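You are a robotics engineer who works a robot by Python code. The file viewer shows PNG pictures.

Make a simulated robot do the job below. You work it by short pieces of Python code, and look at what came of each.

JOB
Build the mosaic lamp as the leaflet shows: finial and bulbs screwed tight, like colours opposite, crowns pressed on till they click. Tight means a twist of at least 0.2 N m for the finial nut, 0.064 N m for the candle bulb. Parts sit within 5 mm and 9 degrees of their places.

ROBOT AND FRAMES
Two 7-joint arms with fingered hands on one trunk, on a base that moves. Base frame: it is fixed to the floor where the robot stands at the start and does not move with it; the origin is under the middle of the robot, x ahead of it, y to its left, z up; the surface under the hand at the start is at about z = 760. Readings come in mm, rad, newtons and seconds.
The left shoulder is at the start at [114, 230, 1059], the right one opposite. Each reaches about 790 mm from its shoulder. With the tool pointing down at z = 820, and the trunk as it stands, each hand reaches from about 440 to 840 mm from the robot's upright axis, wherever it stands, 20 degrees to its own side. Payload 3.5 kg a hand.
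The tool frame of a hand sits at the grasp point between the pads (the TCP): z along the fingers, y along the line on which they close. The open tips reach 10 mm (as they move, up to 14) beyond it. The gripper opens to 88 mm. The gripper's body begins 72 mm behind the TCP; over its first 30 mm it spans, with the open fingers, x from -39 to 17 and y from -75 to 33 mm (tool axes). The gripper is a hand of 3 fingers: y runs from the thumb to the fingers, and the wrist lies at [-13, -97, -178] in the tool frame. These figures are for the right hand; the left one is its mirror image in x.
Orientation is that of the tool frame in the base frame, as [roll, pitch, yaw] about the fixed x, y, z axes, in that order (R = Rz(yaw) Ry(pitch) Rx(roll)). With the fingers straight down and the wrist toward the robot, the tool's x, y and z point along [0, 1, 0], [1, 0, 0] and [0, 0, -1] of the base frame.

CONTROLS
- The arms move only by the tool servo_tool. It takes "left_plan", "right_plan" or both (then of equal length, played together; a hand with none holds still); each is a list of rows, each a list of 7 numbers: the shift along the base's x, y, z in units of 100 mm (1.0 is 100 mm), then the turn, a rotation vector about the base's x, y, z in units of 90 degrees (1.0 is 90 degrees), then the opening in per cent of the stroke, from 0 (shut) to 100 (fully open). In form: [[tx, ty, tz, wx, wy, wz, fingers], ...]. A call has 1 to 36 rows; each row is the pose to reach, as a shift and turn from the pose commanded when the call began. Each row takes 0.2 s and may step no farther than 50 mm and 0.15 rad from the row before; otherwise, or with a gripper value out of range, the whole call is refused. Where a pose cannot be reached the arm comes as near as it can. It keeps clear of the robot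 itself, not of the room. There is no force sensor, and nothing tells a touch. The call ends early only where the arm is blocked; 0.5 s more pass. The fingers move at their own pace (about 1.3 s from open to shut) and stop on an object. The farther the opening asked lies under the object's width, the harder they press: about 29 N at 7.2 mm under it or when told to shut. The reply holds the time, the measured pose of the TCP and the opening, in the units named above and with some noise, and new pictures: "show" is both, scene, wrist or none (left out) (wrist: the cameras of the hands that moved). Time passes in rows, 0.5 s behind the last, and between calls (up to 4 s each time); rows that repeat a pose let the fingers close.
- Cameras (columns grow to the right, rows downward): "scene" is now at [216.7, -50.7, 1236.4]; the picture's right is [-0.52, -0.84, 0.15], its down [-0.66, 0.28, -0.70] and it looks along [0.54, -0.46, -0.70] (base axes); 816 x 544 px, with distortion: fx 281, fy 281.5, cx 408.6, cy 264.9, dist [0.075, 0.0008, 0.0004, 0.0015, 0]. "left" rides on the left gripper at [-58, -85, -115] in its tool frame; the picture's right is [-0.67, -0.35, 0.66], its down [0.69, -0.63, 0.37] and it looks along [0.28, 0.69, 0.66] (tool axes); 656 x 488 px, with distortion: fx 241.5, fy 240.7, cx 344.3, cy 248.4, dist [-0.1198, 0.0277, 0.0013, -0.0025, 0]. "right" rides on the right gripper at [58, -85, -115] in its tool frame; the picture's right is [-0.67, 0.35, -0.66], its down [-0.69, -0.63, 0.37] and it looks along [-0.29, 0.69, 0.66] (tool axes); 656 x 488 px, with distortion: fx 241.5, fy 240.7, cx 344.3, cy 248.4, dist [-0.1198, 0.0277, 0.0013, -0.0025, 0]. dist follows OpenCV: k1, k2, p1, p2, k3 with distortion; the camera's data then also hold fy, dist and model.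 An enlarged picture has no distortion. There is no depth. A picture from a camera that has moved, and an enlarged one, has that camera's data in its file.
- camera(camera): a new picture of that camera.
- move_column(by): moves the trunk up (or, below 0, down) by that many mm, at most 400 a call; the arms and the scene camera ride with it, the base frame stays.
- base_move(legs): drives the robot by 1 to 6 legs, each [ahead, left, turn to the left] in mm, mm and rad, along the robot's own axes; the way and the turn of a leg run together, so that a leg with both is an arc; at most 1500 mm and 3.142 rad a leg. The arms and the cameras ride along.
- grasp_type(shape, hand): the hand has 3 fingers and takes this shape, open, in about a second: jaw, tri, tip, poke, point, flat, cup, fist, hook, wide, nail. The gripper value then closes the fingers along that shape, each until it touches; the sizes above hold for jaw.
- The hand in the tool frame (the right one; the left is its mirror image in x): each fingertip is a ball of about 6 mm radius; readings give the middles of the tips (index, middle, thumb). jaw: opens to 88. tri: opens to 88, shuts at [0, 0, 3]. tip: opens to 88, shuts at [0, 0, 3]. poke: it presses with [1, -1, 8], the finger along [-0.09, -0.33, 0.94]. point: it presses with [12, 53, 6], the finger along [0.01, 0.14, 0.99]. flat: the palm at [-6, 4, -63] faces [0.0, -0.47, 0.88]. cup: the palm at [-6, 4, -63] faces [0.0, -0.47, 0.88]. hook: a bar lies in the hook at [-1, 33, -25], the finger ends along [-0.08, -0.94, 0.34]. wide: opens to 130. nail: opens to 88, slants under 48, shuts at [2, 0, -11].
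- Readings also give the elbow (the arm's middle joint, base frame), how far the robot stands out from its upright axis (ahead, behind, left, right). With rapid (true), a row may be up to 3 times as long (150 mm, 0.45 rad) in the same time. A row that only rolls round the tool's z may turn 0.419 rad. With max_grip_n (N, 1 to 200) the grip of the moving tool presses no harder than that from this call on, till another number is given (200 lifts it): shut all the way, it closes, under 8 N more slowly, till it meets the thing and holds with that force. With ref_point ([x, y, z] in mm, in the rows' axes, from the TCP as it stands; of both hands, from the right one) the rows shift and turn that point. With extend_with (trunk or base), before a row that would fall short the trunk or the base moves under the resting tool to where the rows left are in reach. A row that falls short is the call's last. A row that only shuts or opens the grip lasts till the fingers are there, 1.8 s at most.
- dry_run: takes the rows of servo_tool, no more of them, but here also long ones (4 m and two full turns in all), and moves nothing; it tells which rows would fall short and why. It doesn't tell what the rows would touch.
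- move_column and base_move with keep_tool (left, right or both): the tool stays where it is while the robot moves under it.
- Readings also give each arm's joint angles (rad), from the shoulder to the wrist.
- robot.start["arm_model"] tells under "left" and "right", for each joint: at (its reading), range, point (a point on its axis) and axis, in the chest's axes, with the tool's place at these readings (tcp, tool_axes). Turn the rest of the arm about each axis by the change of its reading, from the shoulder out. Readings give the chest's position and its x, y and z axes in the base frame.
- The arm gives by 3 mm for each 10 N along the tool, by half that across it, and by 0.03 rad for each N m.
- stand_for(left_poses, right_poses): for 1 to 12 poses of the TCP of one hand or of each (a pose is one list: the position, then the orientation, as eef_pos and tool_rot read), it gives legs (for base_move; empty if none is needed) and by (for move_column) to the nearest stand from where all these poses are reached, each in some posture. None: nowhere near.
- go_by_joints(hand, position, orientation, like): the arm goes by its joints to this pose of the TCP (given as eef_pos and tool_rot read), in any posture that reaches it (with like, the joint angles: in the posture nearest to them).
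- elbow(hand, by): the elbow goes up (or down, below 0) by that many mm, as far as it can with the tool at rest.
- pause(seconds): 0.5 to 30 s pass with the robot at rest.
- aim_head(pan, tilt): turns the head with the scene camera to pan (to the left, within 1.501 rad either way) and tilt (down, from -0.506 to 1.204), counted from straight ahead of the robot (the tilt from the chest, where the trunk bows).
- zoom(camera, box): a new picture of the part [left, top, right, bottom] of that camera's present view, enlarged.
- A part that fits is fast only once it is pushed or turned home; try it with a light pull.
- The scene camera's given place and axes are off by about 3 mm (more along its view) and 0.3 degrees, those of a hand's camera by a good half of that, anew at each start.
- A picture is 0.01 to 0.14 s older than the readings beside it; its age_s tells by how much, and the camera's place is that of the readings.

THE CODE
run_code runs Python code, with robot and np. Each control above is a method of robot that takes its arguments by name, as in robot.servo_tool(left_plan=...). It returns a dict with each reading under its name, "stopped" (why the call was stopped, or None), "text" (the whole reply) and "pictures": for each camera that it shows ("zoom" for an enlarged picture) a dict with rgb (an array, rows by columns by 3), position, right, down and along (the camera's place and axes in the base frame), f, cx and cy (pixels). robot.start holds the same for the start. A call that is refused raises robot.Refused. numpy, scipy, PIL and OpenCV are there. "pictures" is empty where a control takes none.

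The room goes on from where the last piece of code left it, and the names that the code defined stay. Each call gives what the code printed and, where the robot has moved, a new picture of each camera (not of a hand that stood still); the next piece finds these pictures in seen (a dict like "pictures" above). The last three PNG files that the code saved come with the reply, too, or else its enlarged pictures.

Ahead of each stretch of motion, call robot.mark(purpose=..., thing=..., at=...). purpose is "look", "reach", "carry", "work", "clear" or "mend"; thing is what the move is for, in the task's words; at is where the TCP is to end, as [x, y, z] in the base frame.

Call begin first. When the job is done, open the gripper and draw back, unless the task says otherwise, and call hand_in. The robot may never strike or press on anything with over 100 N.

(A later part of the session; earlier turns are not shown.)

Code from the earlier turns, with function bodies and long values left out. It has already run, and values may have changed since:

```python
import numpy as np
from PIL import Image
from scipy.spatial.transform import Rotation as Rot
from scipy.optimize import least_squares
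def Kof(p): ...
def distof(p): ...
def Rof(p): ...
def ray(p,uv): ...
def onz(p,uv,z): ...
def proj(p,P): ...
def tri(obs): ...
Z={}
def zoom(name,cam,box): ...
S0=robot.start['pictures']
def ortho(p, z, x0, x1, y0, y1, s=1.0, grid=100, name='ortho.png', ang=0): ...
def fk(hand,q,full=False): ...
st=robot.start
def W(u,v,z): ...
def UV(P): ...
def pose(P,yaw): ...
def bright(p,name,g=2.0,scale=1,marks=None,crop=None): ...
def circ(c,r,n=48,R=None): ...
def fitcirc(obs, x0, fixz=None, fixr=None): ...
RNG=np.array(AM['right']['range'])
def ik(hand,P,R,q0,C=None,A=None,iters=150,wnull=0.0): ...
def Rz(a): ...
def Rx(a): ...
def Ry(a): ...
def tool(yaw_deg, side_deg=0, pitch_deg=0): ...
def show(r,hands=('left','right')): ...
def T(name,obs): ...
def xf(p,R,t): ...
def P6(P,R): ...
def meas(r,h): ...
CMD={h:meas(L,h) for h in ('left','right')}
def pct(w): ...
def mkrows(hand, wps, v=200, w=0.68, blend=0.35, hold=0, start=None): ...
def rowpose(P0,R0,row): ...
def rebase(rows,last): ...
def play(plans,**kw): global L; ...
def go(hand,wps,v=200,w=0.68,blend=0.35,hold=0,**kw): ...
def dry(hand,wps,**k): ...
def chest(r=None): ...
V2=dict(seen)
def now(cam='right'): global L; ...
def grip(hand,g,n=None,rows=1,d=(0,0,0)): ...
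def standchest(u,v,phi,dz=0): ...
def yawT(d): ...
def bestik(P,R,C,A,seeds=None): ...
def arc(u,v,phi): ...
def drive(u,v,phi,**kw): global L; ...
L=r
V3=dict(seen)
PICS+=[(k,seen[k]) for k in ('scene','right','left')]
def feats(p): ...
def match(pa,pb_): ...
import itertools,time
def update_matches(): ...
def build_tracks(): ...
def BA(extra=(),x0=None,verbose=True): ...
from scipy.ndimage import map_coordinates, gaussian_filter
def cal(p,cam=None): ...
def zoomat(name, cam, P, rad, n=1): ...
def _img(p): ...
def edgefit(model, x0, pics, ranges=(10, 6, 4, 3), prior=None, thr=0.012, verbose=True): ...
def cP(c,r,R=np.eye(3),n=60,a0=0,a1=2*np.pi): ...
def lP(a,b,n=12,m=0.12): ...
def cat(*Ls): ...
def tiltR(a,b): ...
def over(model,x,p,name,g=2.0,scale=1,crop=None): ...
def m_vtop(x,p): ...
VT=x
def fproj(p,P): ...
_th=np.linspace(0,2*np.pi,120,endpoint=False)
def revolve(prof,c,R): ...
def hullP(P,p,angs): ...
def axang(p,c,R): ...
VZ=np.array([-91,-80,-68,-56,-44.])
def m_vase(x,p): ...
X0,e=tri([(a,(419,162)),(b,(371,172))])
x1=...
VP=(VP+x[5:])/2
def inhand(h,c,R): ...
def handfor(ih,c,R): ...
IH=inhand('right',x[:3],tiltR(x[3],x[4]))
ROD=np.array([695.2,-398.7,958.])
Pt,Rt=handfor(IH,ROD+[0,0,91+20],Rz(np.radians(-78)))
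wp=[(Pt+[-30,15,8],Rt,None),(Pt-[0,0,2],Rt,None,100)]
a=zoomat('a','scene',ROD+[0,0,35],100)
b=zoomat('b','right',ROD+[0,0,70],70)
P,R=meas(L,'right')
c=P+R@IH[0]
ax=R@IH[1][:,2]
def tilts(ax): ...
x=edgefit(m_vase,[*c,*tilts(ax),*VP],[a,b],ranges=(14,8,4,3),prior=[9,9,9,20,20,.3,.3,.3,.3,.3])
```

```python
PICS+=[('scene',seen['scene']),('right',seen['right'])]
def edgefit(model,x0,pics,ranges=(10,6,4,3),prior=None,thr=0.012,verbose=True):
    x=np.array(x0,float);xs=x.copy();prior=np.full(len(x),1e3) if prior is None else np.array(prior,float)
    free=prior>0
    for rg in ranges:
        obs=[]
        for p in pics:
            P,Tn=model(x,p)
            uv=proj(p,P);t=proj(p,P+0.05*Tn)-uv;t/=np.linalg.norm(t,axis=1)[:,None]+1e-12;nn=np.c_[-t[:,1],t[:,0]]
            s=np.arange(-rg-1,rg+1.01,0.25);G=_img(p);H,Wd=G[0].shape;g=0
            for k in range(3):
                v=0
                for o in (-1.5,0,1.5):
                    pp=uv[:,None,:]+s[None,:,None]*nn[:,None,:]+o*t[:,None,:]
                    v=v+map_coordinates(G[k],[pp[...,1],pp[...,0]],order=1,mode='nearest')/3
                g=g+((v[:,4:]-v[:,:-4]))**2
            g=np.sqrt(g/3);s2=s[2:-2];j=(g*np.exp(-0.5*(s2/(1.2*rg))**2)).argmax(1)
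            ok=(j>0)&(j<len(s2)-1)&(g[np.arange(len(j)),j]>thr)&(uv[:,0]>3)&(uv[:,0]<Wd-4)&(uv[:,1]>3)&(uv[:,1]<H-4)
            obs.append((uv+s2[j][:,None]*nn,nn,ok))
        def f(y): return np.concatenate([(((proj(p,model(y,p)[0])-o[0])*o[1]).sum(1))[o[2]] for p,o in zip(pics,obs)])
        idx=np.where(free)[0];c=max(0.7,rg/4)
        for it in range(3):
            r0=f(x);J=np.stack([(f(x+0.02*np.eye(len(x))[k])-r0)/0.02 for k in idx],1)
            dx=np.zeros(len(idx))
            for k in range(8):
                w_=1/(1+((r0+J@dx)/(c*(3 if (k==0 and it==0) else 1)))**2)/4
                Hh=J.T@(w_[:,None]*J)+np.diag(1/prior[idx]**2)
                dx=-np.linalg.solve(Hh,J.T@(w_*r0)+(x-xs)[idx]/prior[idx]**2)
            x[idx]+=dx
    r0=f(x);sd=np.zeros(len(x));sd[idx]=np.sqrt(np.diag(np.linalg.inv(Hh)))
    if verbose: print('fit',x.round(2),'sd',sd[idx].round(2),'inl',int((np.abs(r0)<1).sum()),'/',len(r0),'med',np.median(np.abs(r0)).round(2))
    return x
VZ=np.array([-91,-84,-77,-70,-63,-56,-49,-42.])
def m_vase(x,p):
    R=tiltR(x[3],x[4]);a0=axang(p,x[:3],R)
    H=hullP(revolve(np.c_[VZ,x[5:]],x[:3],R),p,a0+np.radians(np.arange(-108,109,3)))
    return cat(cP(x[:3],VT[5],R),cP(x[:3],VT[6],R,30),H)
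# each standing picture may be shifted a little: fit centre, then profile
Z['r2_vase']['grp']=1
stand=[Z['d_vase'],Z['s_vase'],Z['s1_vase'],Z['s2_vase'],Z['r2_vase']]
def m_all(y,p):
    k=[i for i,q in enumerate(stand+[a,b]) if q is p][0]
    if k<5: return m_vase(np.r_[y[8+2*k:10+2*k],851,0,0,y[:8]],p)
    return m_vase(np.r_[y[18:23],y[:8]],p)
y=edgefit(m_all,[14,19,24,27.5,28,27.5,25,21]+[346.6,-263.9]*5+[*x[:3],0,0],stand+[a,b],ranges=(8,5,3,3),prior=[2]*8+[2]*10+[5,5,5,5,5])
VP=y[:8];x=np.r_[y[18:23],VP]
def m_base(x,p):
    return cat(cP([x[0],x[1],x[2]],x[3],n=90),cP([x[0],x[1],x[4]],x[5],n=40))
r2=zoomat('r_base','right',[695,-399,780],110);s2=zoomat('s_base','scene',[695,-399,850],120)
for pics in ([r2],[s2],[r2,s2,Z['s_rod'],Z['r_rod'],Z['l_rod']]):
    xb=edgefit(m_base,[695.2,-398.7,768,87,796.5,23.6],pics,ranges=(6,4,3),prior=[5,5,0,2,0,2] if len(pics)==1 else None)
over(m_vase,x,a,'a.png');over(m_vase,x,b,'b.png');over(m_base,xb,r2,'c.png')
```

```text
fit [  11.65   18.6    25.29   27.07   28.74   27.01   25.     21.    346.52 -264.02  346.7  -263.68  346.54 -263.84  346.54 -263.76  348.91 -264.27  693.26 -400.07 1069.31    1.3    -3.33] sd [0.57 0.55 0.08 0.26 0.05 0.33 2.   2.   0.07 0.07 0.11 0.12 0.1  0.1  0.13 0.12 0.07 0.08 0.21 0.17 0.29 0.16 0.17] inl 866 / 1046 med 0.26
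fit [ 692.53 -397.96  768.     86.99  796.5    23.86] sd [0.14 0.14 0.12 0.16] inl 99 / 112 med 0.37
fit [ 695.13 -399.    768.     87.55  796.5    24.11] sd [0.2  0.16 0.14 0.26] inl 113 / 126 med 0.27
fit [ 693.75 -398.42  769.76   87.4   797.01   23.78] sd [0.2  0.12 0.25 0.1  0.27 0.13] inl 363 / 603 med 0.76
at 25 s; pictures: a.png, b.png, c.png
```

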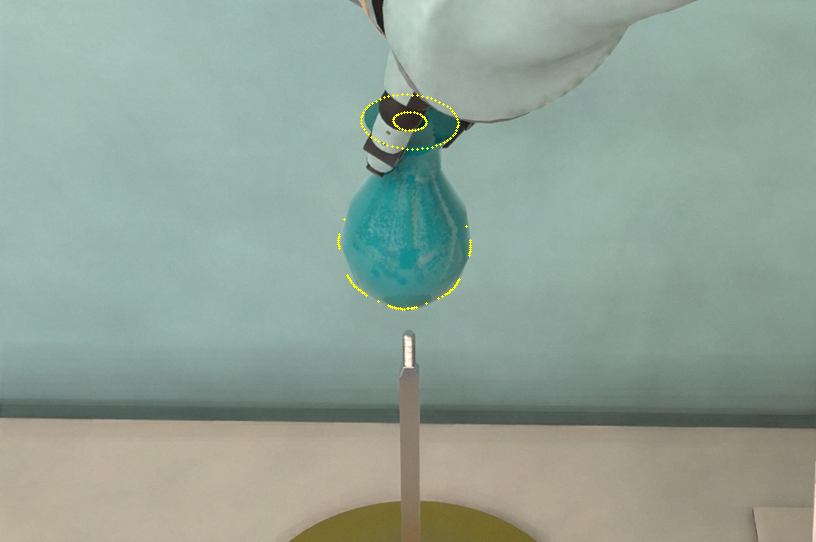

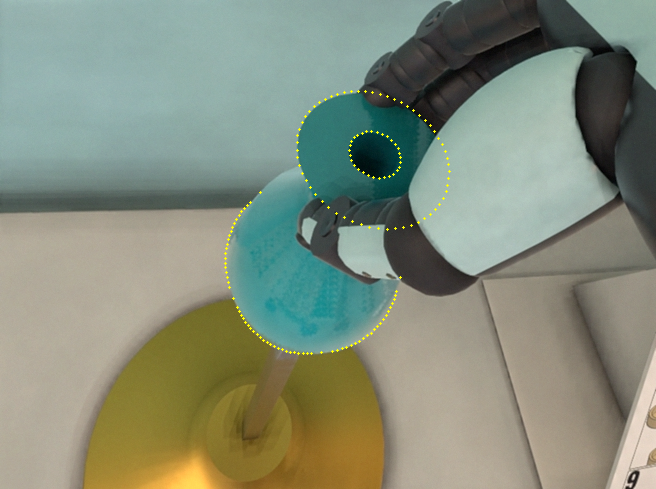

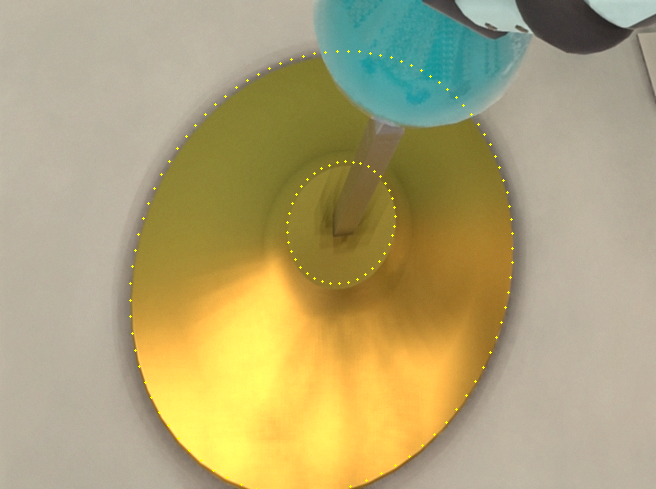

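```python
t0=time.time()
for cam in ('scene','right'):
    ps=[robot.camera(camera=cam)['pictures'][cam] for i in range(8)]
    O=np.array([p['position'] for p in ps]);Rs=Rot.from_matrix([Rof(p).T for p in ps])
    print(cam,O.mean(0),O.std(0),((Rs.mean().inv()*Rs).as_rotvec()*1000).std(0),[p['age_s'] for p in ps])
    print(seen[cam]['position'],((Rs.mean().inv()*Rot.from_matrix(Rof(seen[cam]).T)).as_rotvec()*1000))
print(time.time()-t0)
P,R=meas(L,'right');print(P+R@np.array([58,-85,-115]))
```

```text
scene [ 126.3 -184.5 1438. ] [0. 0. 0.] [0. 0. 0.] [0.036, 0.036, 0.036, 0.036, 0.036, 0.036, 0.036, 0.036]
[ 126.3 -184.5 1438. ] [ 0.  0. -0.]
right [ 641.7 -330.1 1182.6] [0. 0. 0.] [0. 0. 0.] [0.028, 0.028, 0.028, 0.028, 0.028, 0.028, 0.028, 0.028]
[ 641.7 -330.1 1182.6] [-0. -0. -0.]
17.981545209884644
[ 643.26298848 -329.00790951 1183.45460655]
at 25 s; pictures: none, as the robot has not moved
```

```python
update_matches();CAL,PP=BA()
p0=S0['right'];P,R=meas(st,'right')
CT={}
for h in ('right','left'):
    p0=S0[h];P,R=meas(st,h);CT[h]=(R.T@(p0['position']-P),R.T@Rot.from_matrix(Rof(p0).T).as_matrix());print(CT[h][0],CT[h][1].T.round(3))
def handpose(p):
    q=p.get('raw',p);h=p['cam'];R=Rot.from_matrix(Rof(q).T).as_matrix()@CT[h][1].T
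    return np.array(q['position'])-R@CT[h][0],R
for k in Z: Z[k]=cal(Z[k])
b=zoomat('b','right',ROD+[0,0,70],60);a=zoomat('a','scene',ROD+[0,0,35],100)
print(handpose(b)[0],meas(L,'right')[0],Rot.from_matrix(handpose(b)[1]@meas(L,'right')[1].T).as_rotvec())
for pics in ([b],[a,b]):
    xx=edgefit(m_vase,x,pics,ranges=(8,4,3),prior=[3,3,3,5,5]+[0]*8)
    print('bottom',(xx[:3]-91*tiltR(xx[3],xx[4])[:,2]).round(1))
for pics in ([Z['r_base']],[Z['s_base']],[Z['r_base'],Z['s_base']]):
    xb=edgefit(m_base,[695.2,-398.7,769,87.3,797,23.8],pics,ranges=(6,4,3),prior=[5,5,0,2,0,2] if len(pics)==1 else None)
w1=V3['right']['rgb'].astype(float);w2=seen['right']['rgb'].astype(float)
im=np.concatenate([w[250:380,270:390] for w in (w1,w2)],1)
Image.fromarray(np.clip(im*2,0,255).astype(np.uint8)).resize((1200,650),Image.BICUBIC).save('c.png')
over(m_vase,xx,b,'b.png')
```

```text
tracks 2296 median px 0.15622582148977138
scene [1.57 1.06 1.92] [ 2.37 -0.15  5.38] sd [0.48 0.48 0.46] [0.78 0.76 0.75]
right [ 0.54  1.98 -1.82] [-0.27 -1.24 -1.47] sd [0.4  0.47 0.39] [0.78 0.88 0.74]
left [-0.29 -0.31 -2.02] [-1.61  0.95  0.16] sd [0.68 0.56 0.6 ] [0.98 1.01 0.96]
per-picture rms (sigmas) [0.3 0.7 1.3 0.6 0.4 0.7 0.6 0.1 0.7 0.2 1.2 0.2 0.7 0.2 1.  0.5 0.3 0.4 0.9 0.3 0.6]
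[  56.87158458  -84.98707953 -114.65234049] [[-0.672  0.346 -0.655]
 [-0.684 -0.629  0.369]
 [-0.285  0.696  0.66 ]]
[ -59.73763414  -83.8489023  -114.30269748] [[-0.672 -0.347  0.655]
 [ 0.684 -0.63   0.368]
 [ 0.284  0.695  0.66 ]]
[ 700.09284994 -399.88747917 1058.81662944] [ 701.5 -399.6 1059.2] [0.00149973 0.0046694  0.00153113]
fit [ 695.01 -401.02 1067.42    1.73   -2.78   11.65   18.6    25.29   27.07   28.74   27.01   25.     21.  ] sd [0.22 0.22 0.39 0.15 0.16] inl 112 / 142 med 0.27
bottom [ 699.4 -398.3  976.6]
fit [ 694.36 -400.37 1068.69    1.4    -3.12   11.65   18.6    25.29   27.07   28.74   27.01   25.     21.  ] sd [0.17 0.14 0.22 0.12 0.13] inl 167 / 279 med 0.76
bottom [ 699.3 -398.2  977.9]
fit [ 693.36 -397.73  769.     86.79  797.     23.84] sd [0.14 0.13 0.12 0.15] inl 100 / 112 med 0.36
fit [ 694.14 -397.67  769.     87.36  797.     23.96] sd [0.19 0.16 0.14 0.23] inl 121 / 126 med 0.25
fit [ 693.18 -397.47  770.15   86.93  797.41   23.78] sd [0.17 0.13 0.33 0.11 0.42 0.12] inl 208 / 238 med 0.29
at 25 s; pictures: c.png, b.png
```

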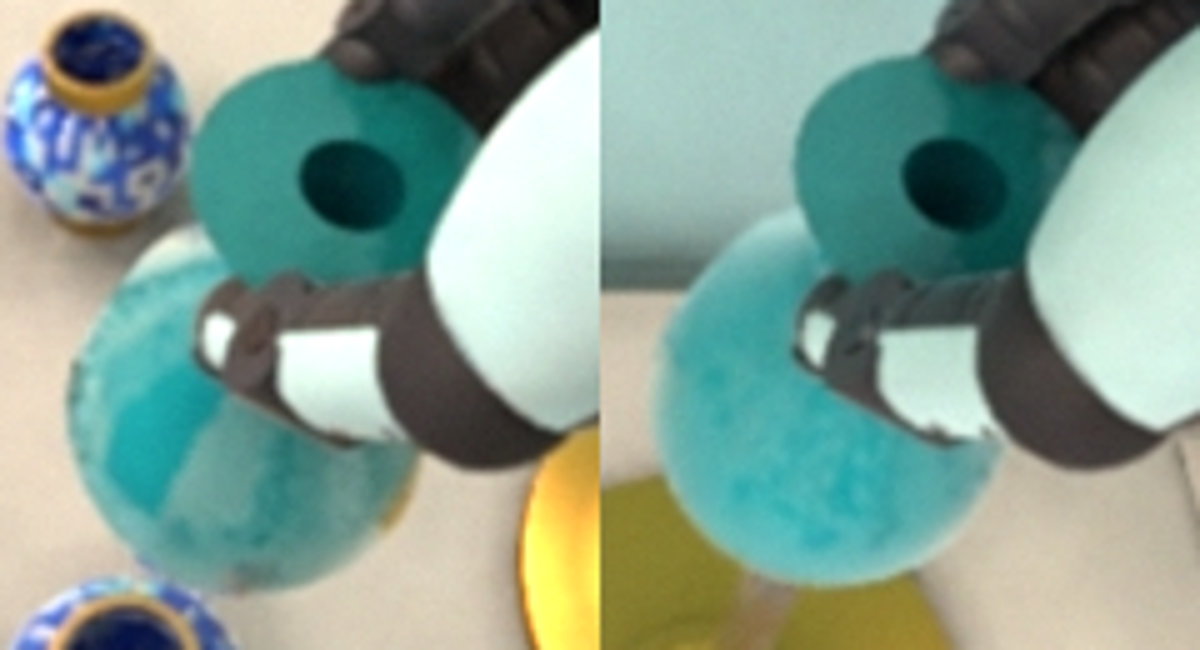

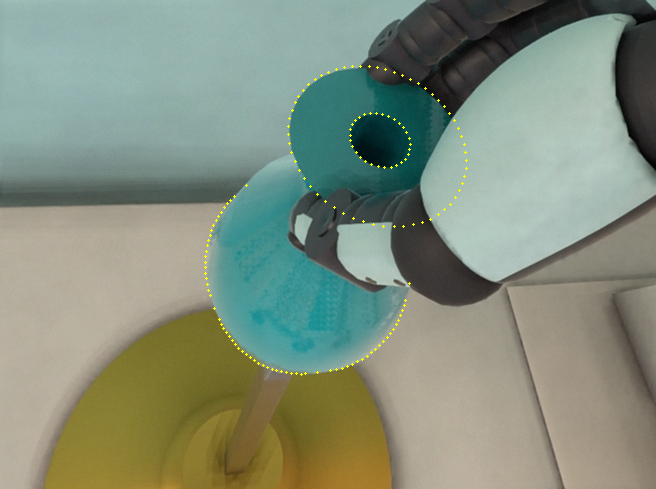

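```python
def shiftobj(h,c0,R0,c1,R1=None):
    # commanded pose that takes an object from (c0,R0) to (c1,R1)
    dR=np.eye(3) if R0 is None else (np.eye(3) if R1 is None else R1)@R0.T
    P,R=CMD[h];return np.array(c1)+dR@(P-np.array(c0)),dR@R
ROD=np.array([693.5,-397.6,958.3])
Pt,Rt=shiftobj('right',[694.6,-400.6,1068],tiltR(1.5,-3.0),ROD+[0,0,91+7])
r=go('right',[(Pt,Rt,None)],v=40,w=0.2,hold=1,show='wrist')
p=r['pictures']['right'];P,R=meas(r,'right');print(R.T@(p['position']-P),Rot.from_matrix(CT['right'][1].T@R.T@Rof(p).T).as_rotvec(),p['age_s'])
```

```text
right t 26.7 at [ 698.9 -396.4 1047.5] err [-0.6 -0.9  0.4] rot err [-0.005 -0.003  0.002] grip 24.2 q [-0.925, 2.449, 0.499, 1.689, 1.353, -0.942, 2.777] elb [368.1, -491.9, 1370.1]
["right joints allow a turn about the tool's z of: [0.698, -1.047]"]
[  56.66780849  -84.88544741 -115.11972159] [-0.00453521 -0.00084178  0.00013787] 0.048
at 27 s; pictures: scene, right
```

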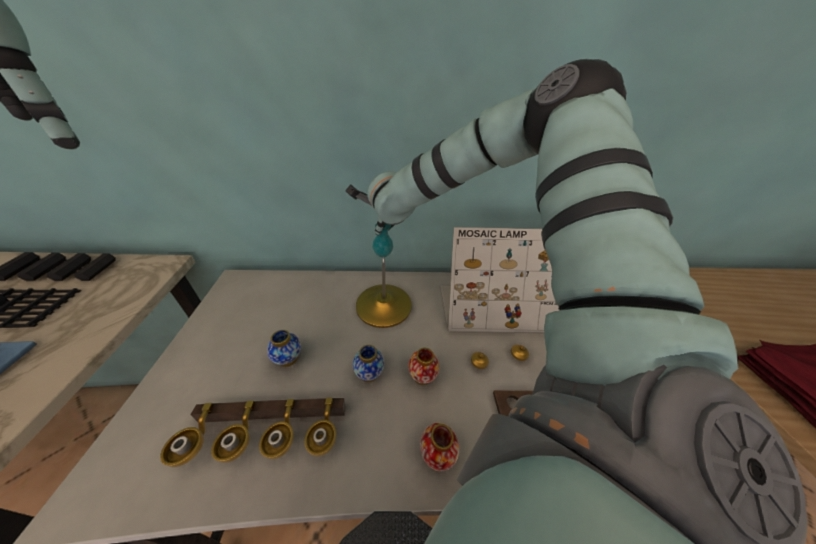

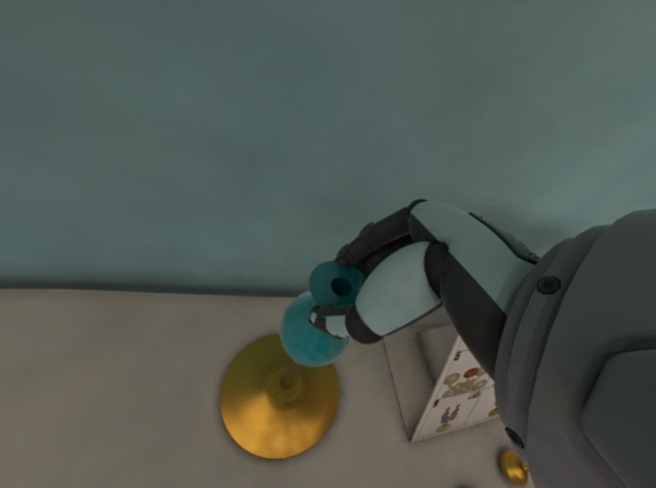

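```python
b=zoomat('b','right',ROD+[0,0,60],60);a=zoomat('a','scene',ROD+[0,0,35],100)
P,R=meas(L,'right');print(R.T@(b['raw']['position']-P),Rot.from_matrix(CT['right'][1].T@R.T@Rof(b['raw']).T).as_rotvec())
for pics in ([b],[a,b]):
    xx=edgefit(m_vase,np.r_[ROD+[0,0,98],0,0,VP],pics,ranges=(12,8,4,3),prior=[3,3,3,5,5]+[0]*8)
    print('bottom',(xx[:3]-91*tiltR(xx[3],xx[4])[:,2]).round(1))
line=[ROD+[0,0,z] for z in range(-160,110,6)]
bright(a,'a.png',marks=[(m_vase(xx,a)[0],'yellow'),(line,'red')]);bright(b,'b.png',marks=[(m_vase(xx,b)[0],'yellow'),(line,'red')])
```

```text
[  56.66780849  -84.88544741 -115.11972159] [-0.00453521 -0.00084178  0.00013787]
fit [ 693.56 -397.49 1056.08    0.96   -0.53   11.65   18.6    25.29   27.07   28.74   27.01   25.     21.  ] sd [0.23 0.24 0.41 0.15 0.17] inl 108 / 141 med 0.28
bottom [ 694.4 -396.   965.1]
fit [ 693.62 -397.5  1056.02    0.94   -0.47   11.65   18.6    25.29   27.07   28.74   27.01   25.     21.  ] sd [0.15 0.13 0.21 0.12 0.14] inl 178 / 289 med 0.52
bottom [ 694.4 -396.   965. ]
at 27 s; pictures: a.png, b.png
```

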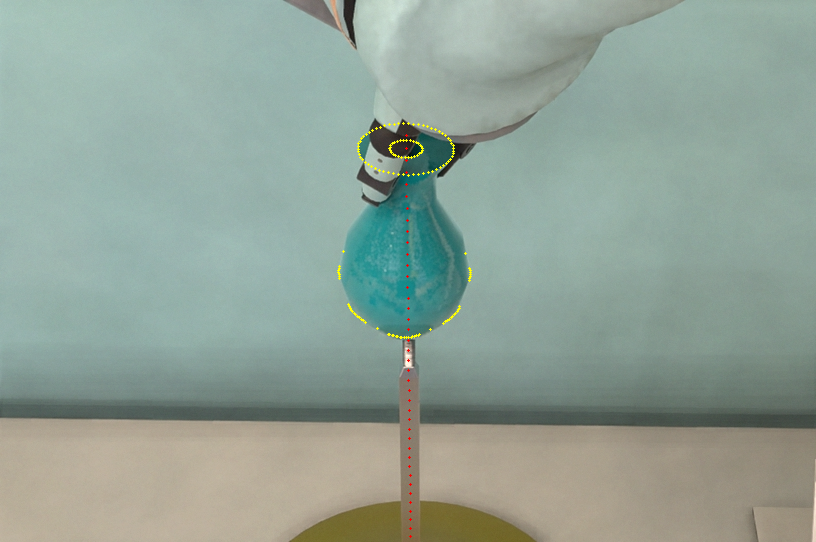

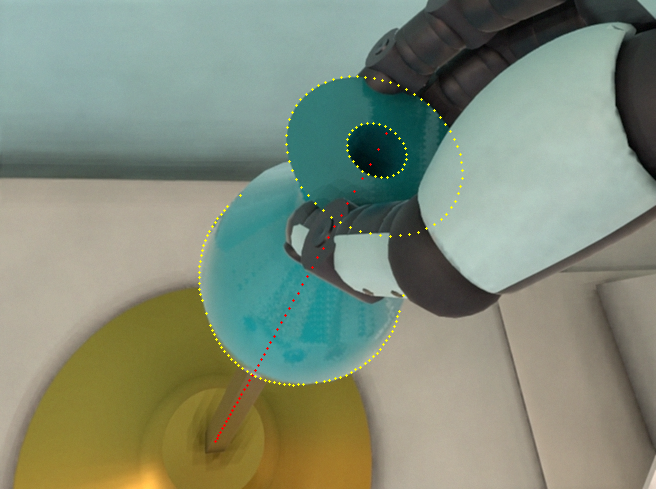

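```python
Pt,Rt=shiftobj('right',xx[:3],tiltR(xx[3],xx[4]),ROD+[0.2,0.2,91+2])
r=go('right',[(Pt,Rt,None,20),(Pt-[0,0,50],None,None,35)],w=0.1)
b=zoomat('b','right',ROD+[0,0,10],60);a=zoomat('a','scene',ROD+[0,0,-10],100)
xx=edgefit(m_vase,np.r_[ROD+[0,0,43],0,0,VP],[a,b],ranges=(12,8,4,3),prior=[3,3,3,5,5]+[0]*8)
print('bottom',(xx[:3]-91*tiltR(xx[3],xx[4])[:,2]).round(1))
bright(a,'a.png',marks=[(m_vase(xx,a)[0],'yellow'),(line,'red')]);bright(b,'b.png',marks=[(m_vase(xx,b)[0],'yellow'),(line,'red')])
```

```text
right t 29.3 at [ 699.2 -395.6  991.2] err [-0.3 -0.1 -1.1] rot err [-0.005 -0.001 -0.001] grip 24.1 q [-1.098, 2.541, 0.513, 1.634, 1.232, -0.869, 2.918] elb [388.1, -467.2, 1347.8]
["right joints allow a turn about the tool's z of: [0.175, -0.873]"]
fit [ 694.66 -396.24 1001.47   -0.43    0.09   11.65   18.6    25.29   27.07   28.74   27.01   25.     21.  ] sd [0.15 0.16 0.24 0.13 0.14] inl 178 / 258 med 0.56
bottom [ 694.5 -396.9  910.5]
at 29 s; pictures: scene, right, a.png, b.png
```

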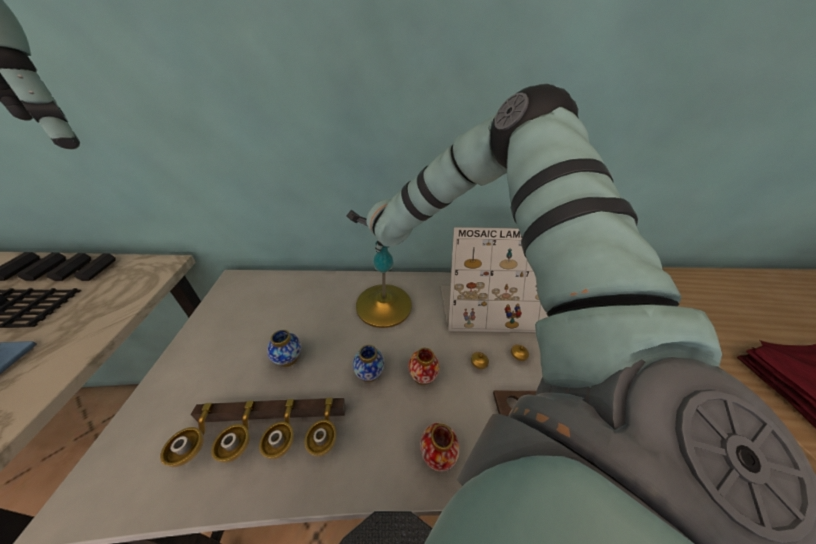

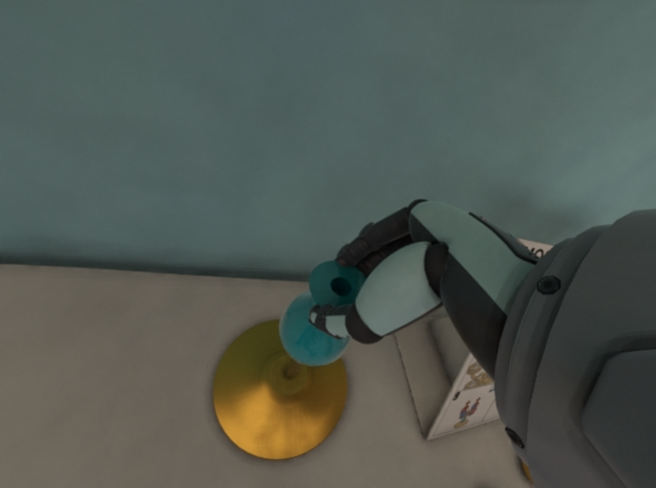

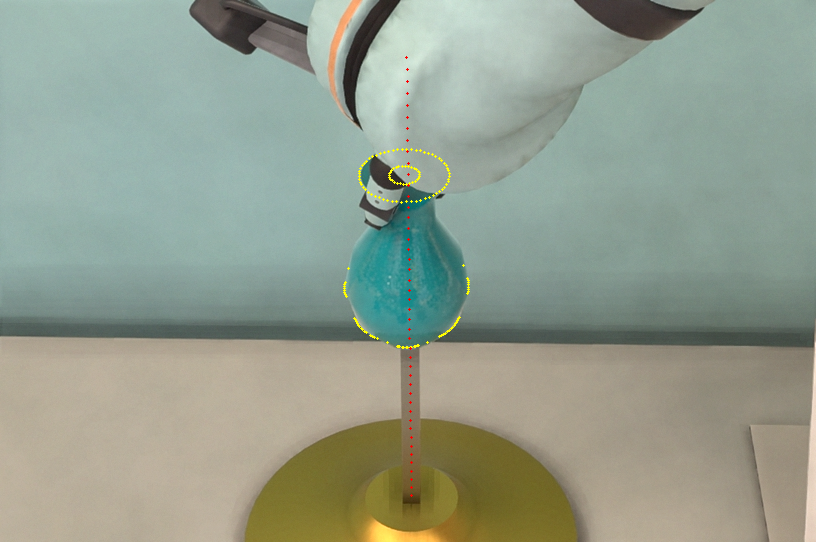

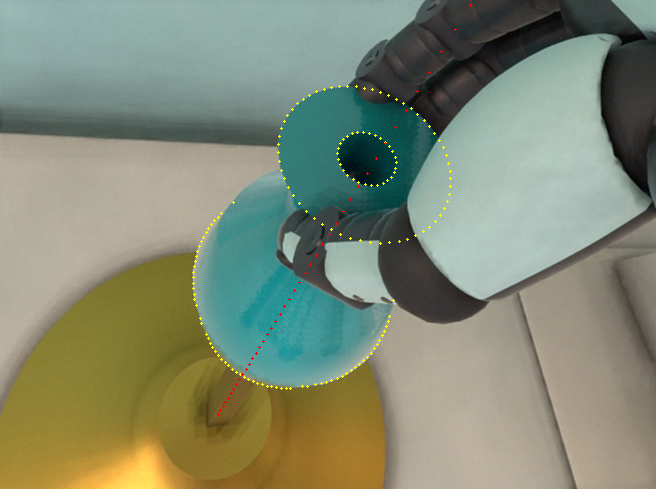

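```python
P=CMD['right'][0]
dry('right',[(P+[-0.7,-1.0,-114],None,None,60)])
```

```text
12 rows: right hand would fall short: row 3, 4, 5, 6, 7, 8, 9, 10, 11, 12 (row 3: joint 1, 2 at its end (1 is at the shoulder); short by 10.0 mm and 0.0 rad; another posture of the arm reaches the last pose; with extend_with the robot looks for a place from which the rows are in reach)
right fingertips at the last pose, as now bent (base frame): [[711.0, -405.0, 879.0], [701.0, -413.0, 873.0], [688.0, -381.0, 876.0]]
at 29 s; pictures: scene
```

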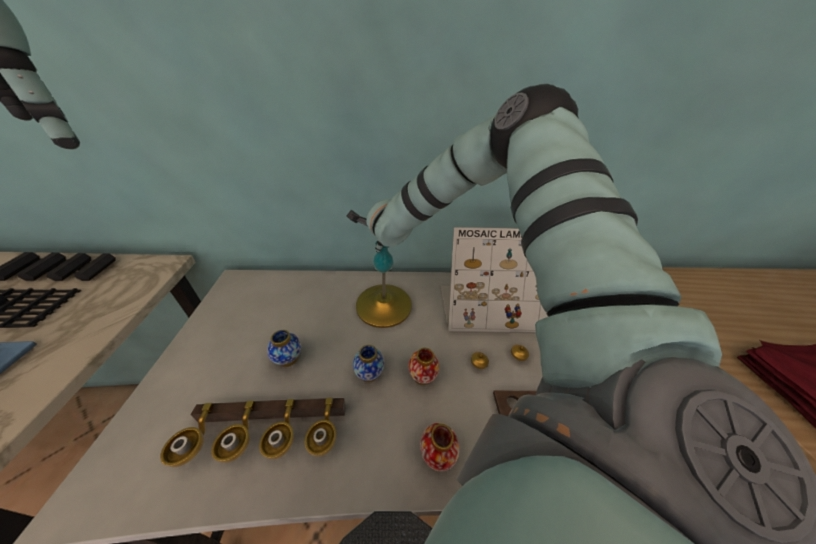

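```python
C,A=chest();qn=np.array(L['right_joint angles'])
Ph,Rh=handpose(b)
IH=(Rh.T@(xx[:3]-Ph),Rh.T@tiltR(xx[3],xx[4]))
def fkw(q,h='right'):
    C,A=chest();T_,R_,pts,axs=fk(h,q,True);return C+A@T_,A@R_,C+pts@A.T
def ik_elb(P,R,q0,ez,h='right'):
    def f(q):
        T_,R_,pts=fkw(q,h);return np.r_[T_-P,200*Rot.from_matrix(R_@R.T).as_rotvec(),0.05*(pts[3][2]-ez)]
    s=least_squares(f,np.clip(q0,RNG[:,0]+.05,RNG[:,1]-.05),bounds=(RNG[:,0]+.04,RNG[:,1]-.04));return s.x,np.linalg.norm(s.fun[:6])
for up,back in ((85,0),(100,120)):
    Pa=Ph+[-back*.925,back*.379,up];qa,e=ik('right',Pa,Rh,qn,C,A);print('start',qa.round(2),round(e,2))
    for ez in (1080,1150):
        qb,e=ik_elb(Ph+[0,0,110],Rh,np.array([0.8,1.0,-0.5,1.5,0.5,-1,1.5]),ez);print(ez,qb.round(2),round(e,2),fkw(qb)[2][3].round())
        for t in (0.25,0.5,0.75):
            T_,R_,pts=fkw(qa+t*(qb-qa));print('   ',UV(T_).round(),'foot',UV(T_+R_@(IH[0]-91*IH[1][:,2])).round(),'lean',np.degrees(np.arccos((R_@IH[1])[2,2])).round())
```

```text
start [-0.87  2.42  0.52  1.66  1.47 -1.01  2.64] 0.0
1080 [ 0.6   0.9   0.11  1.78  1.12 -2.31  2.28] 0.0 [ 385. -498. 1080.]
    [ 841. -220. 1162.] foot [ 850. -224. 1080.] lean 9.0
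    [ 844. -280. 1149.] foot [ 851. -283. 1067.] lean 8.0
    [ 832. -234. 1104.] foot [ 832. -235. 1021.] lean 3.0
1150 [ 0.61  1.22 -0.17  1.78  1.3  -2.08  2.45] 0.0 [ 378. -551. 1150.]
    [ 836. -209. 1152.] foot [ 843. -213. 1070.] lean 7.0
    [ 839. -262. 1144.] foot [ 843. -264. 1061.] lean 6.0
    [ 827. -221. 1106.] foot [ 825. -221. 1023.] lean 2.0
start [-1.12  2.14  1.11  2.13  1.51 -1.64  2.97] 2.99
1080 [ 0.6   0.9   0.11  1.78  1.12 -2.31  2.28] 0.0 [ 385. -498. 1080.]
    [ 763. -213. 1185.] foot [ 777. -216. 1104.] lean 13.0
    [ 797. -288. 1178.] foot [ 811. -290. 1096.] lean 12.0
    [ 812. -250. 1119.] foot [ 815. -249. 1037.] lean 5.0
1150 [ 0.61  1.22 -0.17  1.78  1.3  -2.08  2.45] 0.0 [ 378. -551. 1150.]
    [ 753. -190. 1161.] foot [ 762. -194. 1079.] lean 9.0
    [ 789. -246. 1159.] foot [ 797. -247. 1077.] lean 9.0
    [ 805. -216. 1119.] foot [ 806. -215. 1036.] lean 4.0
at 29 s; pictures: none, as the robot has not moved
```

```python
sA=cal(S0['scene'],'scene');sB=cal(V3['scene'],'scene')
T('leaf TL',[(sA,(494,129)),(sB,(455,229))]);T('leaf BL',[(sA,(478,259)),(sB,(448,332))])
T('leaf TR',[(sA,(656,139)),(cal(V2['scene'],'scene'),(526,132))])
robot.mark(purpose='mend',thing='vase: change arm posture, shoulder at its end',at=list(Ph+[0,0,110]))
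P=CMD['right'][0]
r=go('right',[(P+[0,0,65],None,None,70),(P+[-25,10,135],None,None,120)])
def byjoints(h,P,R,like):
    global L
    r=robot.go_by_joints(hand=h,position=[float(x) for x in P],orientation=[float(x) for x in Rot.from_matrix(R).as_euler('xyz')],like=[float(x) for x in like]);L=r
    CMD[h]=(np.array(P,float),R);show(r,(h,));return r
qb,e=ik_elb(Ph+[0,0,110],Rh,np.array([0.8,1.0,-0.5,1.5,0.5,-1,1.5]),1090);print(qb.round(2))
r=byjoints('right',Ph+[0,0,110],Rh,qb)
```

```text
leaf TL [ 667.1 -598.3 1021.1] uv [ 844. -300. 1021.] [2.7 2.7]
leaf BL [ 520.4 -528.4  774.3] uv [ 682. -291.  774.] [0.8 0.8]
leaf TR [ 501.1 -982.7 1023.9] uv [ 836. -719. 1024.] [2.4 2.4]
right t 31.7 at [ 672.6 -385.6 1125.7] err [-1.9 -0.1 -1.6] rot err [-0.004  0.001 -0.   ] grip 23.8 q [-0.628, 2.346, 0.476, 1.806, 1.578, -1.19, 2.646] elb [333.2, -522.1, 1391.5]
["right joints allow a turn about the tool's z of: [0.698, -1.222]"]
[ 0.6   0.95  0.07  1.77  1.15 -2.28  2.31]
right [698.7, -395.8, 1104.0] [3.099, -0.429, 0.657] grip 23.8 q [0.592, 0.935, 0.087, 1.792, 1.162, -2.309, 2.328] elb [382.3, -505.7, 1090.9]
t 34.3 chest [14.0, -162.7, 1221.5] [0.9114, 0.4054, -0.0708] rob [20.6, -160.3, 0.417] travel [-295.0, 159.0]
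at 34 s; pictures: scene, right
```

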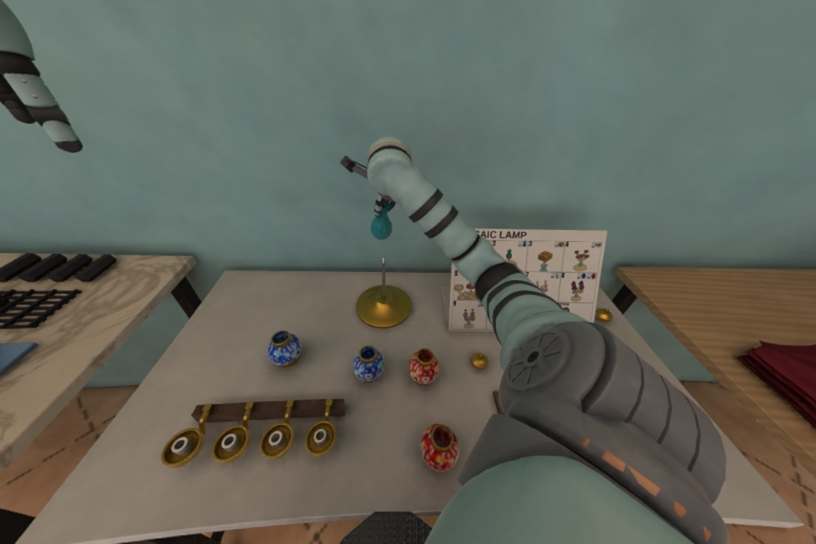

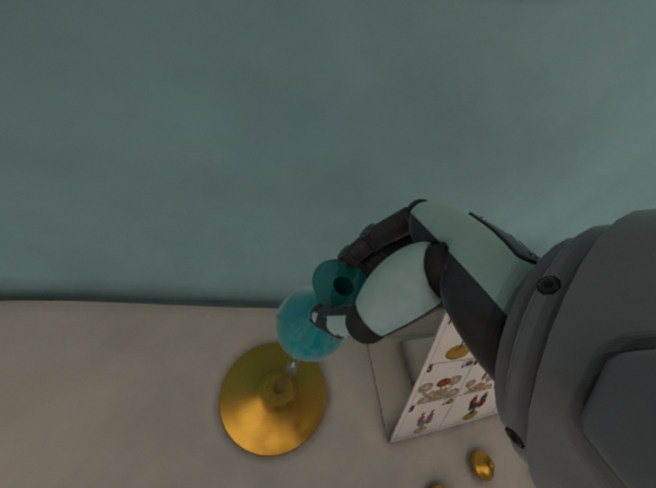

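```python
PICS+=[('scene',seen['scene']),('right',seen['right'])]
b=zoomat('b','right',ROD+[0,0,110],60);a=zoomat('a','scene',ROD+[0,0,70],110)
x0=np.r_[Ph+[0,0,110]+Rh@IH[0]+[0,0,2],4,-4,VP]
xx=edgefit(m_vase,x0,[a,b],ranges=(25,16,8,4,3),prior=[3,3,3,8,8]+[0]*8)
print('bottom',(xx[:3]-91*tiltR(xx[3],xx[4])[:,2]).round(1))
Ph2,Rh2=handpose(b);IH=(Rh2.T@(xx[:3]-Ph2),Rh2.T@tiltR(xx[3],xx[4]));print(IH[0].round(1),IH[1][:,2].round(3),L['right_fingertips'])
r2=zoomat('r_base','right',[695,-399,800],120);s2=zoomat('s_base','scene',[695,-399,850],120)
for pics in ([r2],[s2]):
    xb=edgefit(m_base,[693.5,-397.7,769.5,87,797,23.8],pics,ranges=(6,4,3),prior=[5,5,0,2,0,2])
line=[ROD+[0,0,z] for z in range(-160,170,6)]
bright(a,'a.png',marks=[(m_vase(xx,a)[0],'yellow'),(line,'red')]);bright(b,'b.png',marks=[(m_vase(xx,b)[0],'yellow'),(line,'red')])
```

```text
fit [ 692.54 -397.67 1113.67    2.62   -4.18   11.65   18.6    25.29   27.07   28.74   27.01   25.     21.  ] sd [0.13 0.13 0.17 0.12 0.12] inl 202 / 290 med 0.54
bottom [ 699.2 -393.5 1023. ]
[ -0.8  -0.8 -10.9] [ 0.335  0.03  -0.942] [[4.1, 14.6, 2.4], [-9.3, 13.6, 2.2], [-0.8, -17.7, 2.3]]
fit [ 693.72 -398.39  769.5    87.02  797.     23.96] sd [0.14 0.14 0.13 0.17] inl 114 / 122 med 0.26
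fit [ 693.83 -397.54  769.5    87.26  797.     23.87] sd [0.18 0.16 0.14 0.21] inl 121 / 127 med 0.23
at 34 s; pictures: a.png, b.png
```

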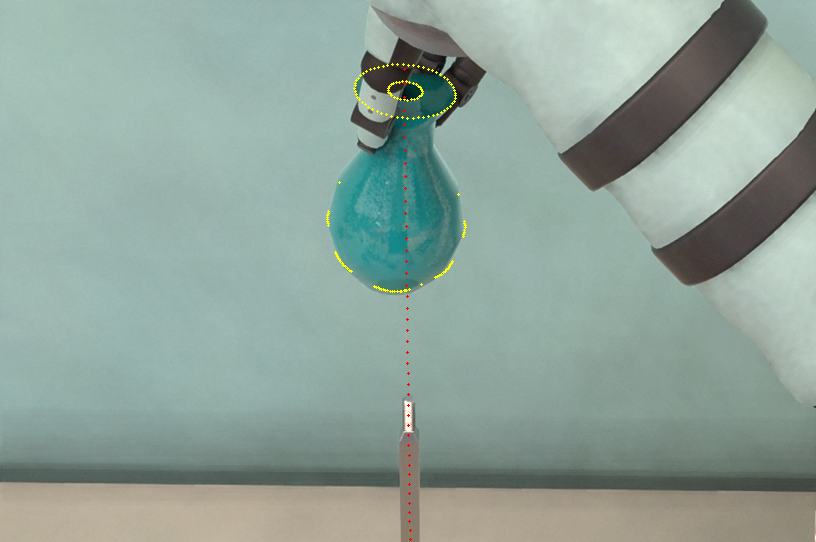

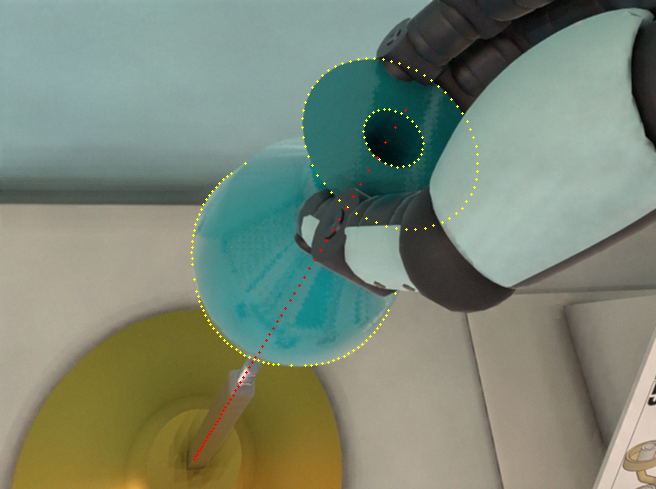

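```python
ROD=np.array([693.7,-397.9,958.3])
robot.mark(purpose='carry',thing='vase',at=[698,-397,878])
Pt,Rt=shiftobj('right',xx[:3],tiltR(xx[3]+0.3,xx[4]-0.3),ROD+[0,0,91+6])
dry('right',[(Pt,Rt,None),(Pt-[0,0,80],None,None),(Pt-[0,0,168],Rt@Ry(np.radians(14)),None)])
r=go('right',[(Pt,Rt,None)],v=70,w=0.2)
b=zoomat('b','right',ROD+[0,0,60],60);a=zoomat('a','scene',ROD+[0,0,35],100)
xx=edgefit(m_vase,np.r_[ROD+[0,0,97],0,0,VP],[a,b],ranges=(12,8,4,3),prior=[3,3,3,5,5]+[0]*8)
print('bottom',(xx[:3]-91*tiltR(xx[3],xx[4])[:,2]).round(1))
line=[ROD+[0,0,z] for z in range(-160,110,6)]
bright(a,'a.png',marks=[(m_vase(xx,a)[0],'yellow'),(line,'red')]);bright(b,'b.png',marks=[(m_vase(xx,b)[0],'yellow'),(line,'red')])
```

```text
8 rows: every row is in reach
right fingertips at the last pose, as now bent (base frame): [[711.0, -404.0, 877.0], [703.0, -411.0, 870.0], [689.0, -381.0, 873.0]]
right t 35.9 at [ 697.8 -396.  1043.4] err [-1.4 -0.1 -0.6] rot err [ 0.002  0.    -0.   ] grip 23.7 q [0.536, 0.904, 0.01, 1.738, 1.065, -2.215, 2.278] elb [371.6, -506.1, 1073.9]
["right joints allow a turn about the tool's z of: [0.524, -5.585]"]
fit [ 694.85 -397.62 1054.15    0.42   -0.52   11.65   18.6    25.29   27.07   28.74   27.01   25.     21.  ] sd [0.13 0.14 0.19 0.13 0.13] inl 183 / 283 med 0.53
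bottom [ 695.7 -397.   963.2]
at 36 s; pictures: scene, right, a.png, b.png
```

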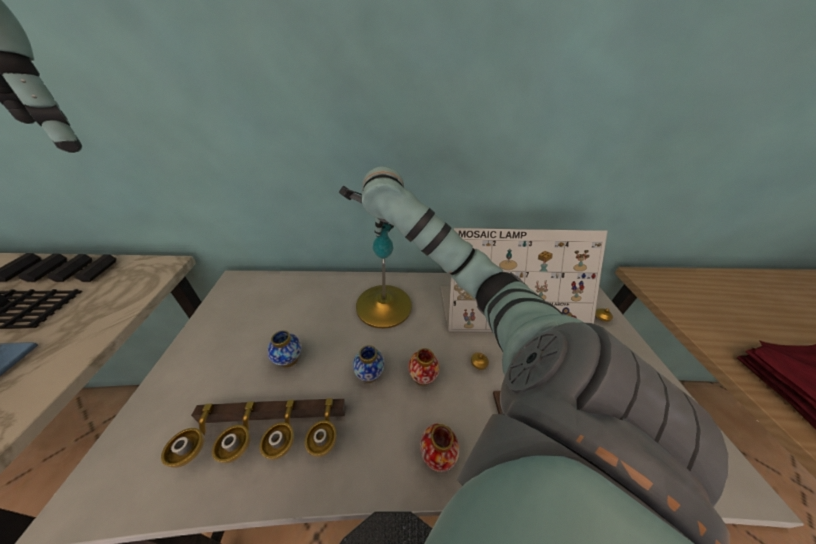

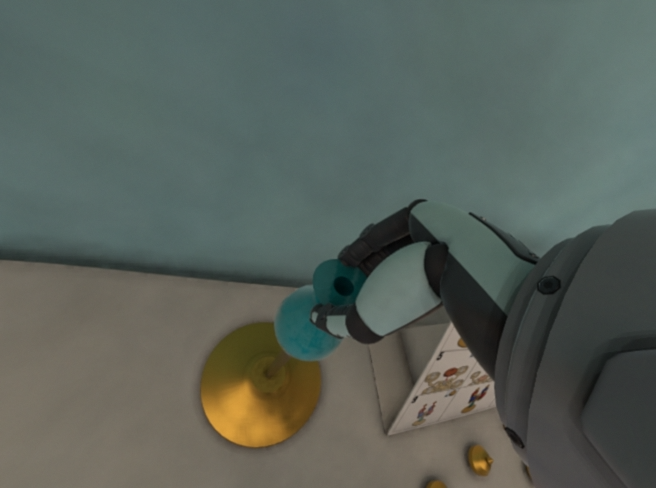

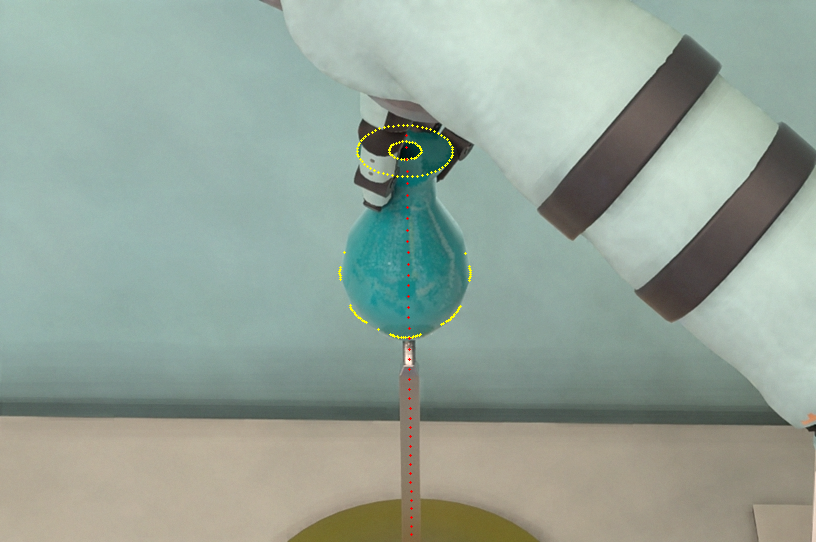

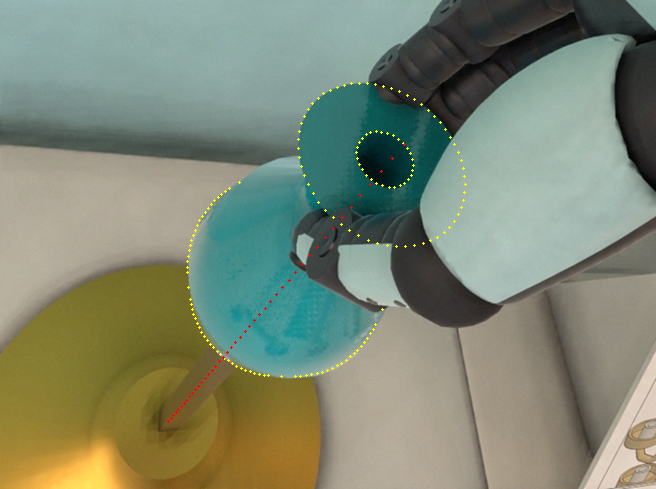

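```python
Pt,Rt=shiftobj('right',xx[:3],tiltR(xx[3],xx[4]),ROD+[0,0,91+1])
r=go('right',[(Pt,Rt,None,20),(Pt-[0,0,45],None,None,35),(Pt-[0,0,122],None,None,60)],w=0.1)
b=zoomat('b','right',ROD+[0,0,-40],60);a=zoomat('a','scene',ROD+[0,0,-50],100)
xx=edgefit(m_vase,np.r_[ROD+[0,0,-30],0,0,VP],[a,b],ranges=(12,8,4,3),prior=[3,3,3,5,5]+[0]*8)
print('bottom',(xx[:3]-91*tiltR(xx[3],xx[4])[:,2]).round(1))
bright(a,'a.png',marks=[(m_vase(xx,a)[0],'yellow'),(line,'red')]);bright(b,'b.png',marks=[(m_vase(xx,b)[0],'yellow')])
```

```text
right t 39.4 at [ 697.5 -395.8  916.8] err [-0.4  0.4 -1.3] rot err [ 0.001 -0.001  0.   ] grip 22.7 q [0.387, 0.859, -0.152, 1.621, 0.768, -1.801, 2.22] elb [343.8, -512.5, 1038.5]
["right joints allow a turn about the tool's z of: [1.571, -1.396]"]
fit [ 692.68 -397.51  928.86   -0.16   -0.8    11.65   18.6    25.29   27.07   28.74   27.01   25.     21.  ] sd [0.18 0.22 0.3  0.15 0.15] inl 161 / 229 med 0.5
bottom [ 693.9 -397.8  837.9]
at 39 s; pictures: scene, right, a.png, b.png
```

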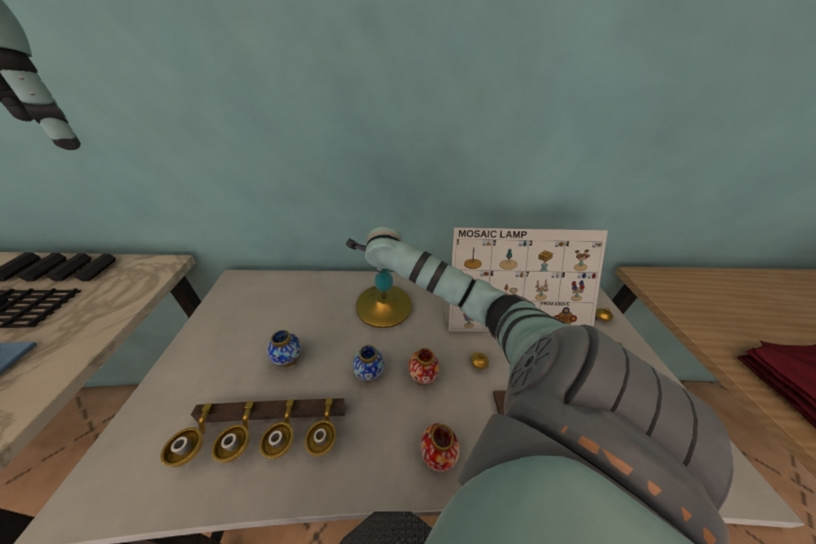

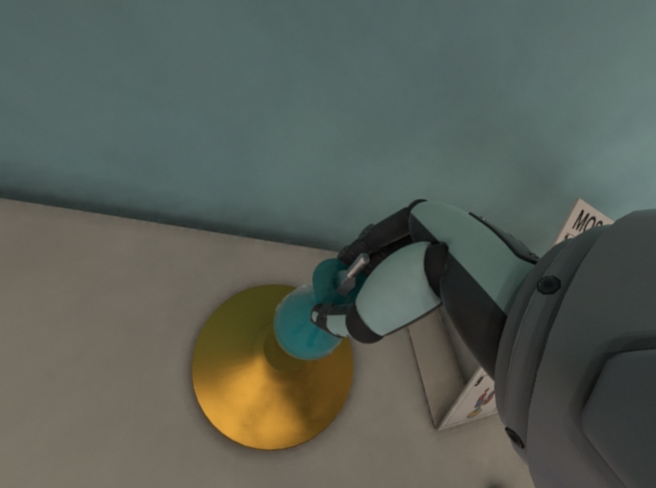

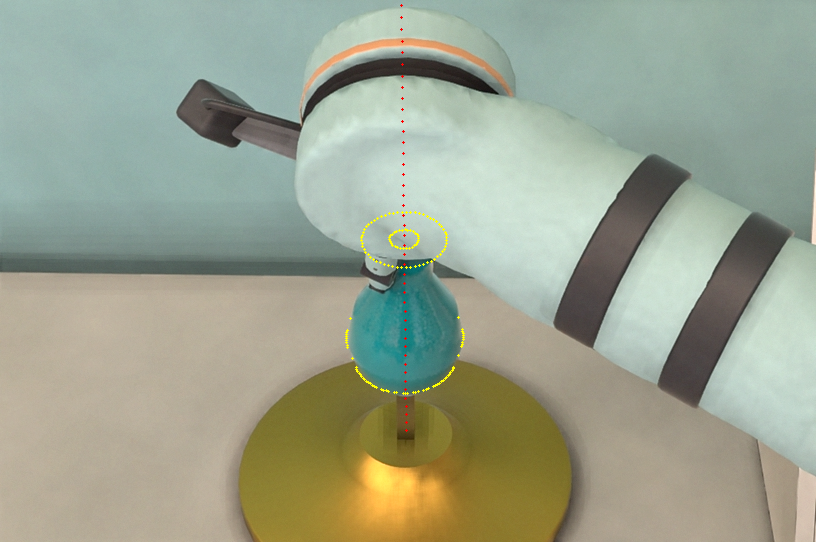

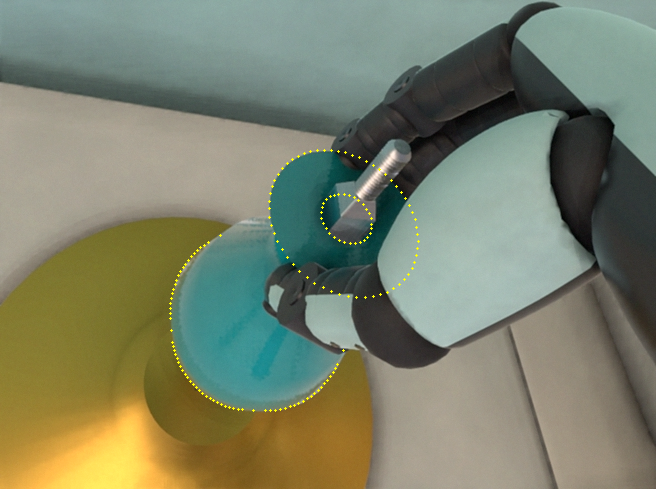

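```python
P,R=CMD['right'];pv=np.array([-3,0,-3.]);R2=R@Ry(np.radians(11));P2=P+R@pv-R2@pv
r=go('right',[(P2+[0.6,-0.3,-25],R2,None,35),(P2+[0.6,-0.3,-41],None,None,22)],w=0.3)
b=zoomat('b','right',ROD+[0,0,-60],70);a=zoomat('a','scene',ROD+[0,0,-90],100)
xx=edgefit(m_vase,np.r_[ROD+[0,0,-70],0,0,VP],[b],ranges=(12,8,4,3),prior=[.3,.3,5,5,5]+[0]*8)
bright(a,'a.png',marks=[(m_vase(xx,a)[0],'yellow')]);bright(b,'b.png',marks=[(m_vase(xx,b)[0],'yellow')])
```

```text
right t 41.4 at [ 696.9 -397.3  877.5] err [-1.8 -1.  -0.4] rot err [-0.001 -0.001 -0.001] grip 21.3 q [0.262, 0.838, -0.173, 1.614, 0.538, -1.45, 2.26] elb [312.1, -529.1, 1019.0]
["right joints allow a turn about the tool's z of: [1.92, -6.109]"]
fit [ 693.74 -397.73  888.2    -0.12   -1.4    11.65   18.6    25.29   27.07   28.74   27.01   25.     21.  ] sd [0.2  0.19 0.37 0.17 0.18] inl 120 / 135 med 0.24
at 41 s; pictures: scene, right, a.png, b.png
```

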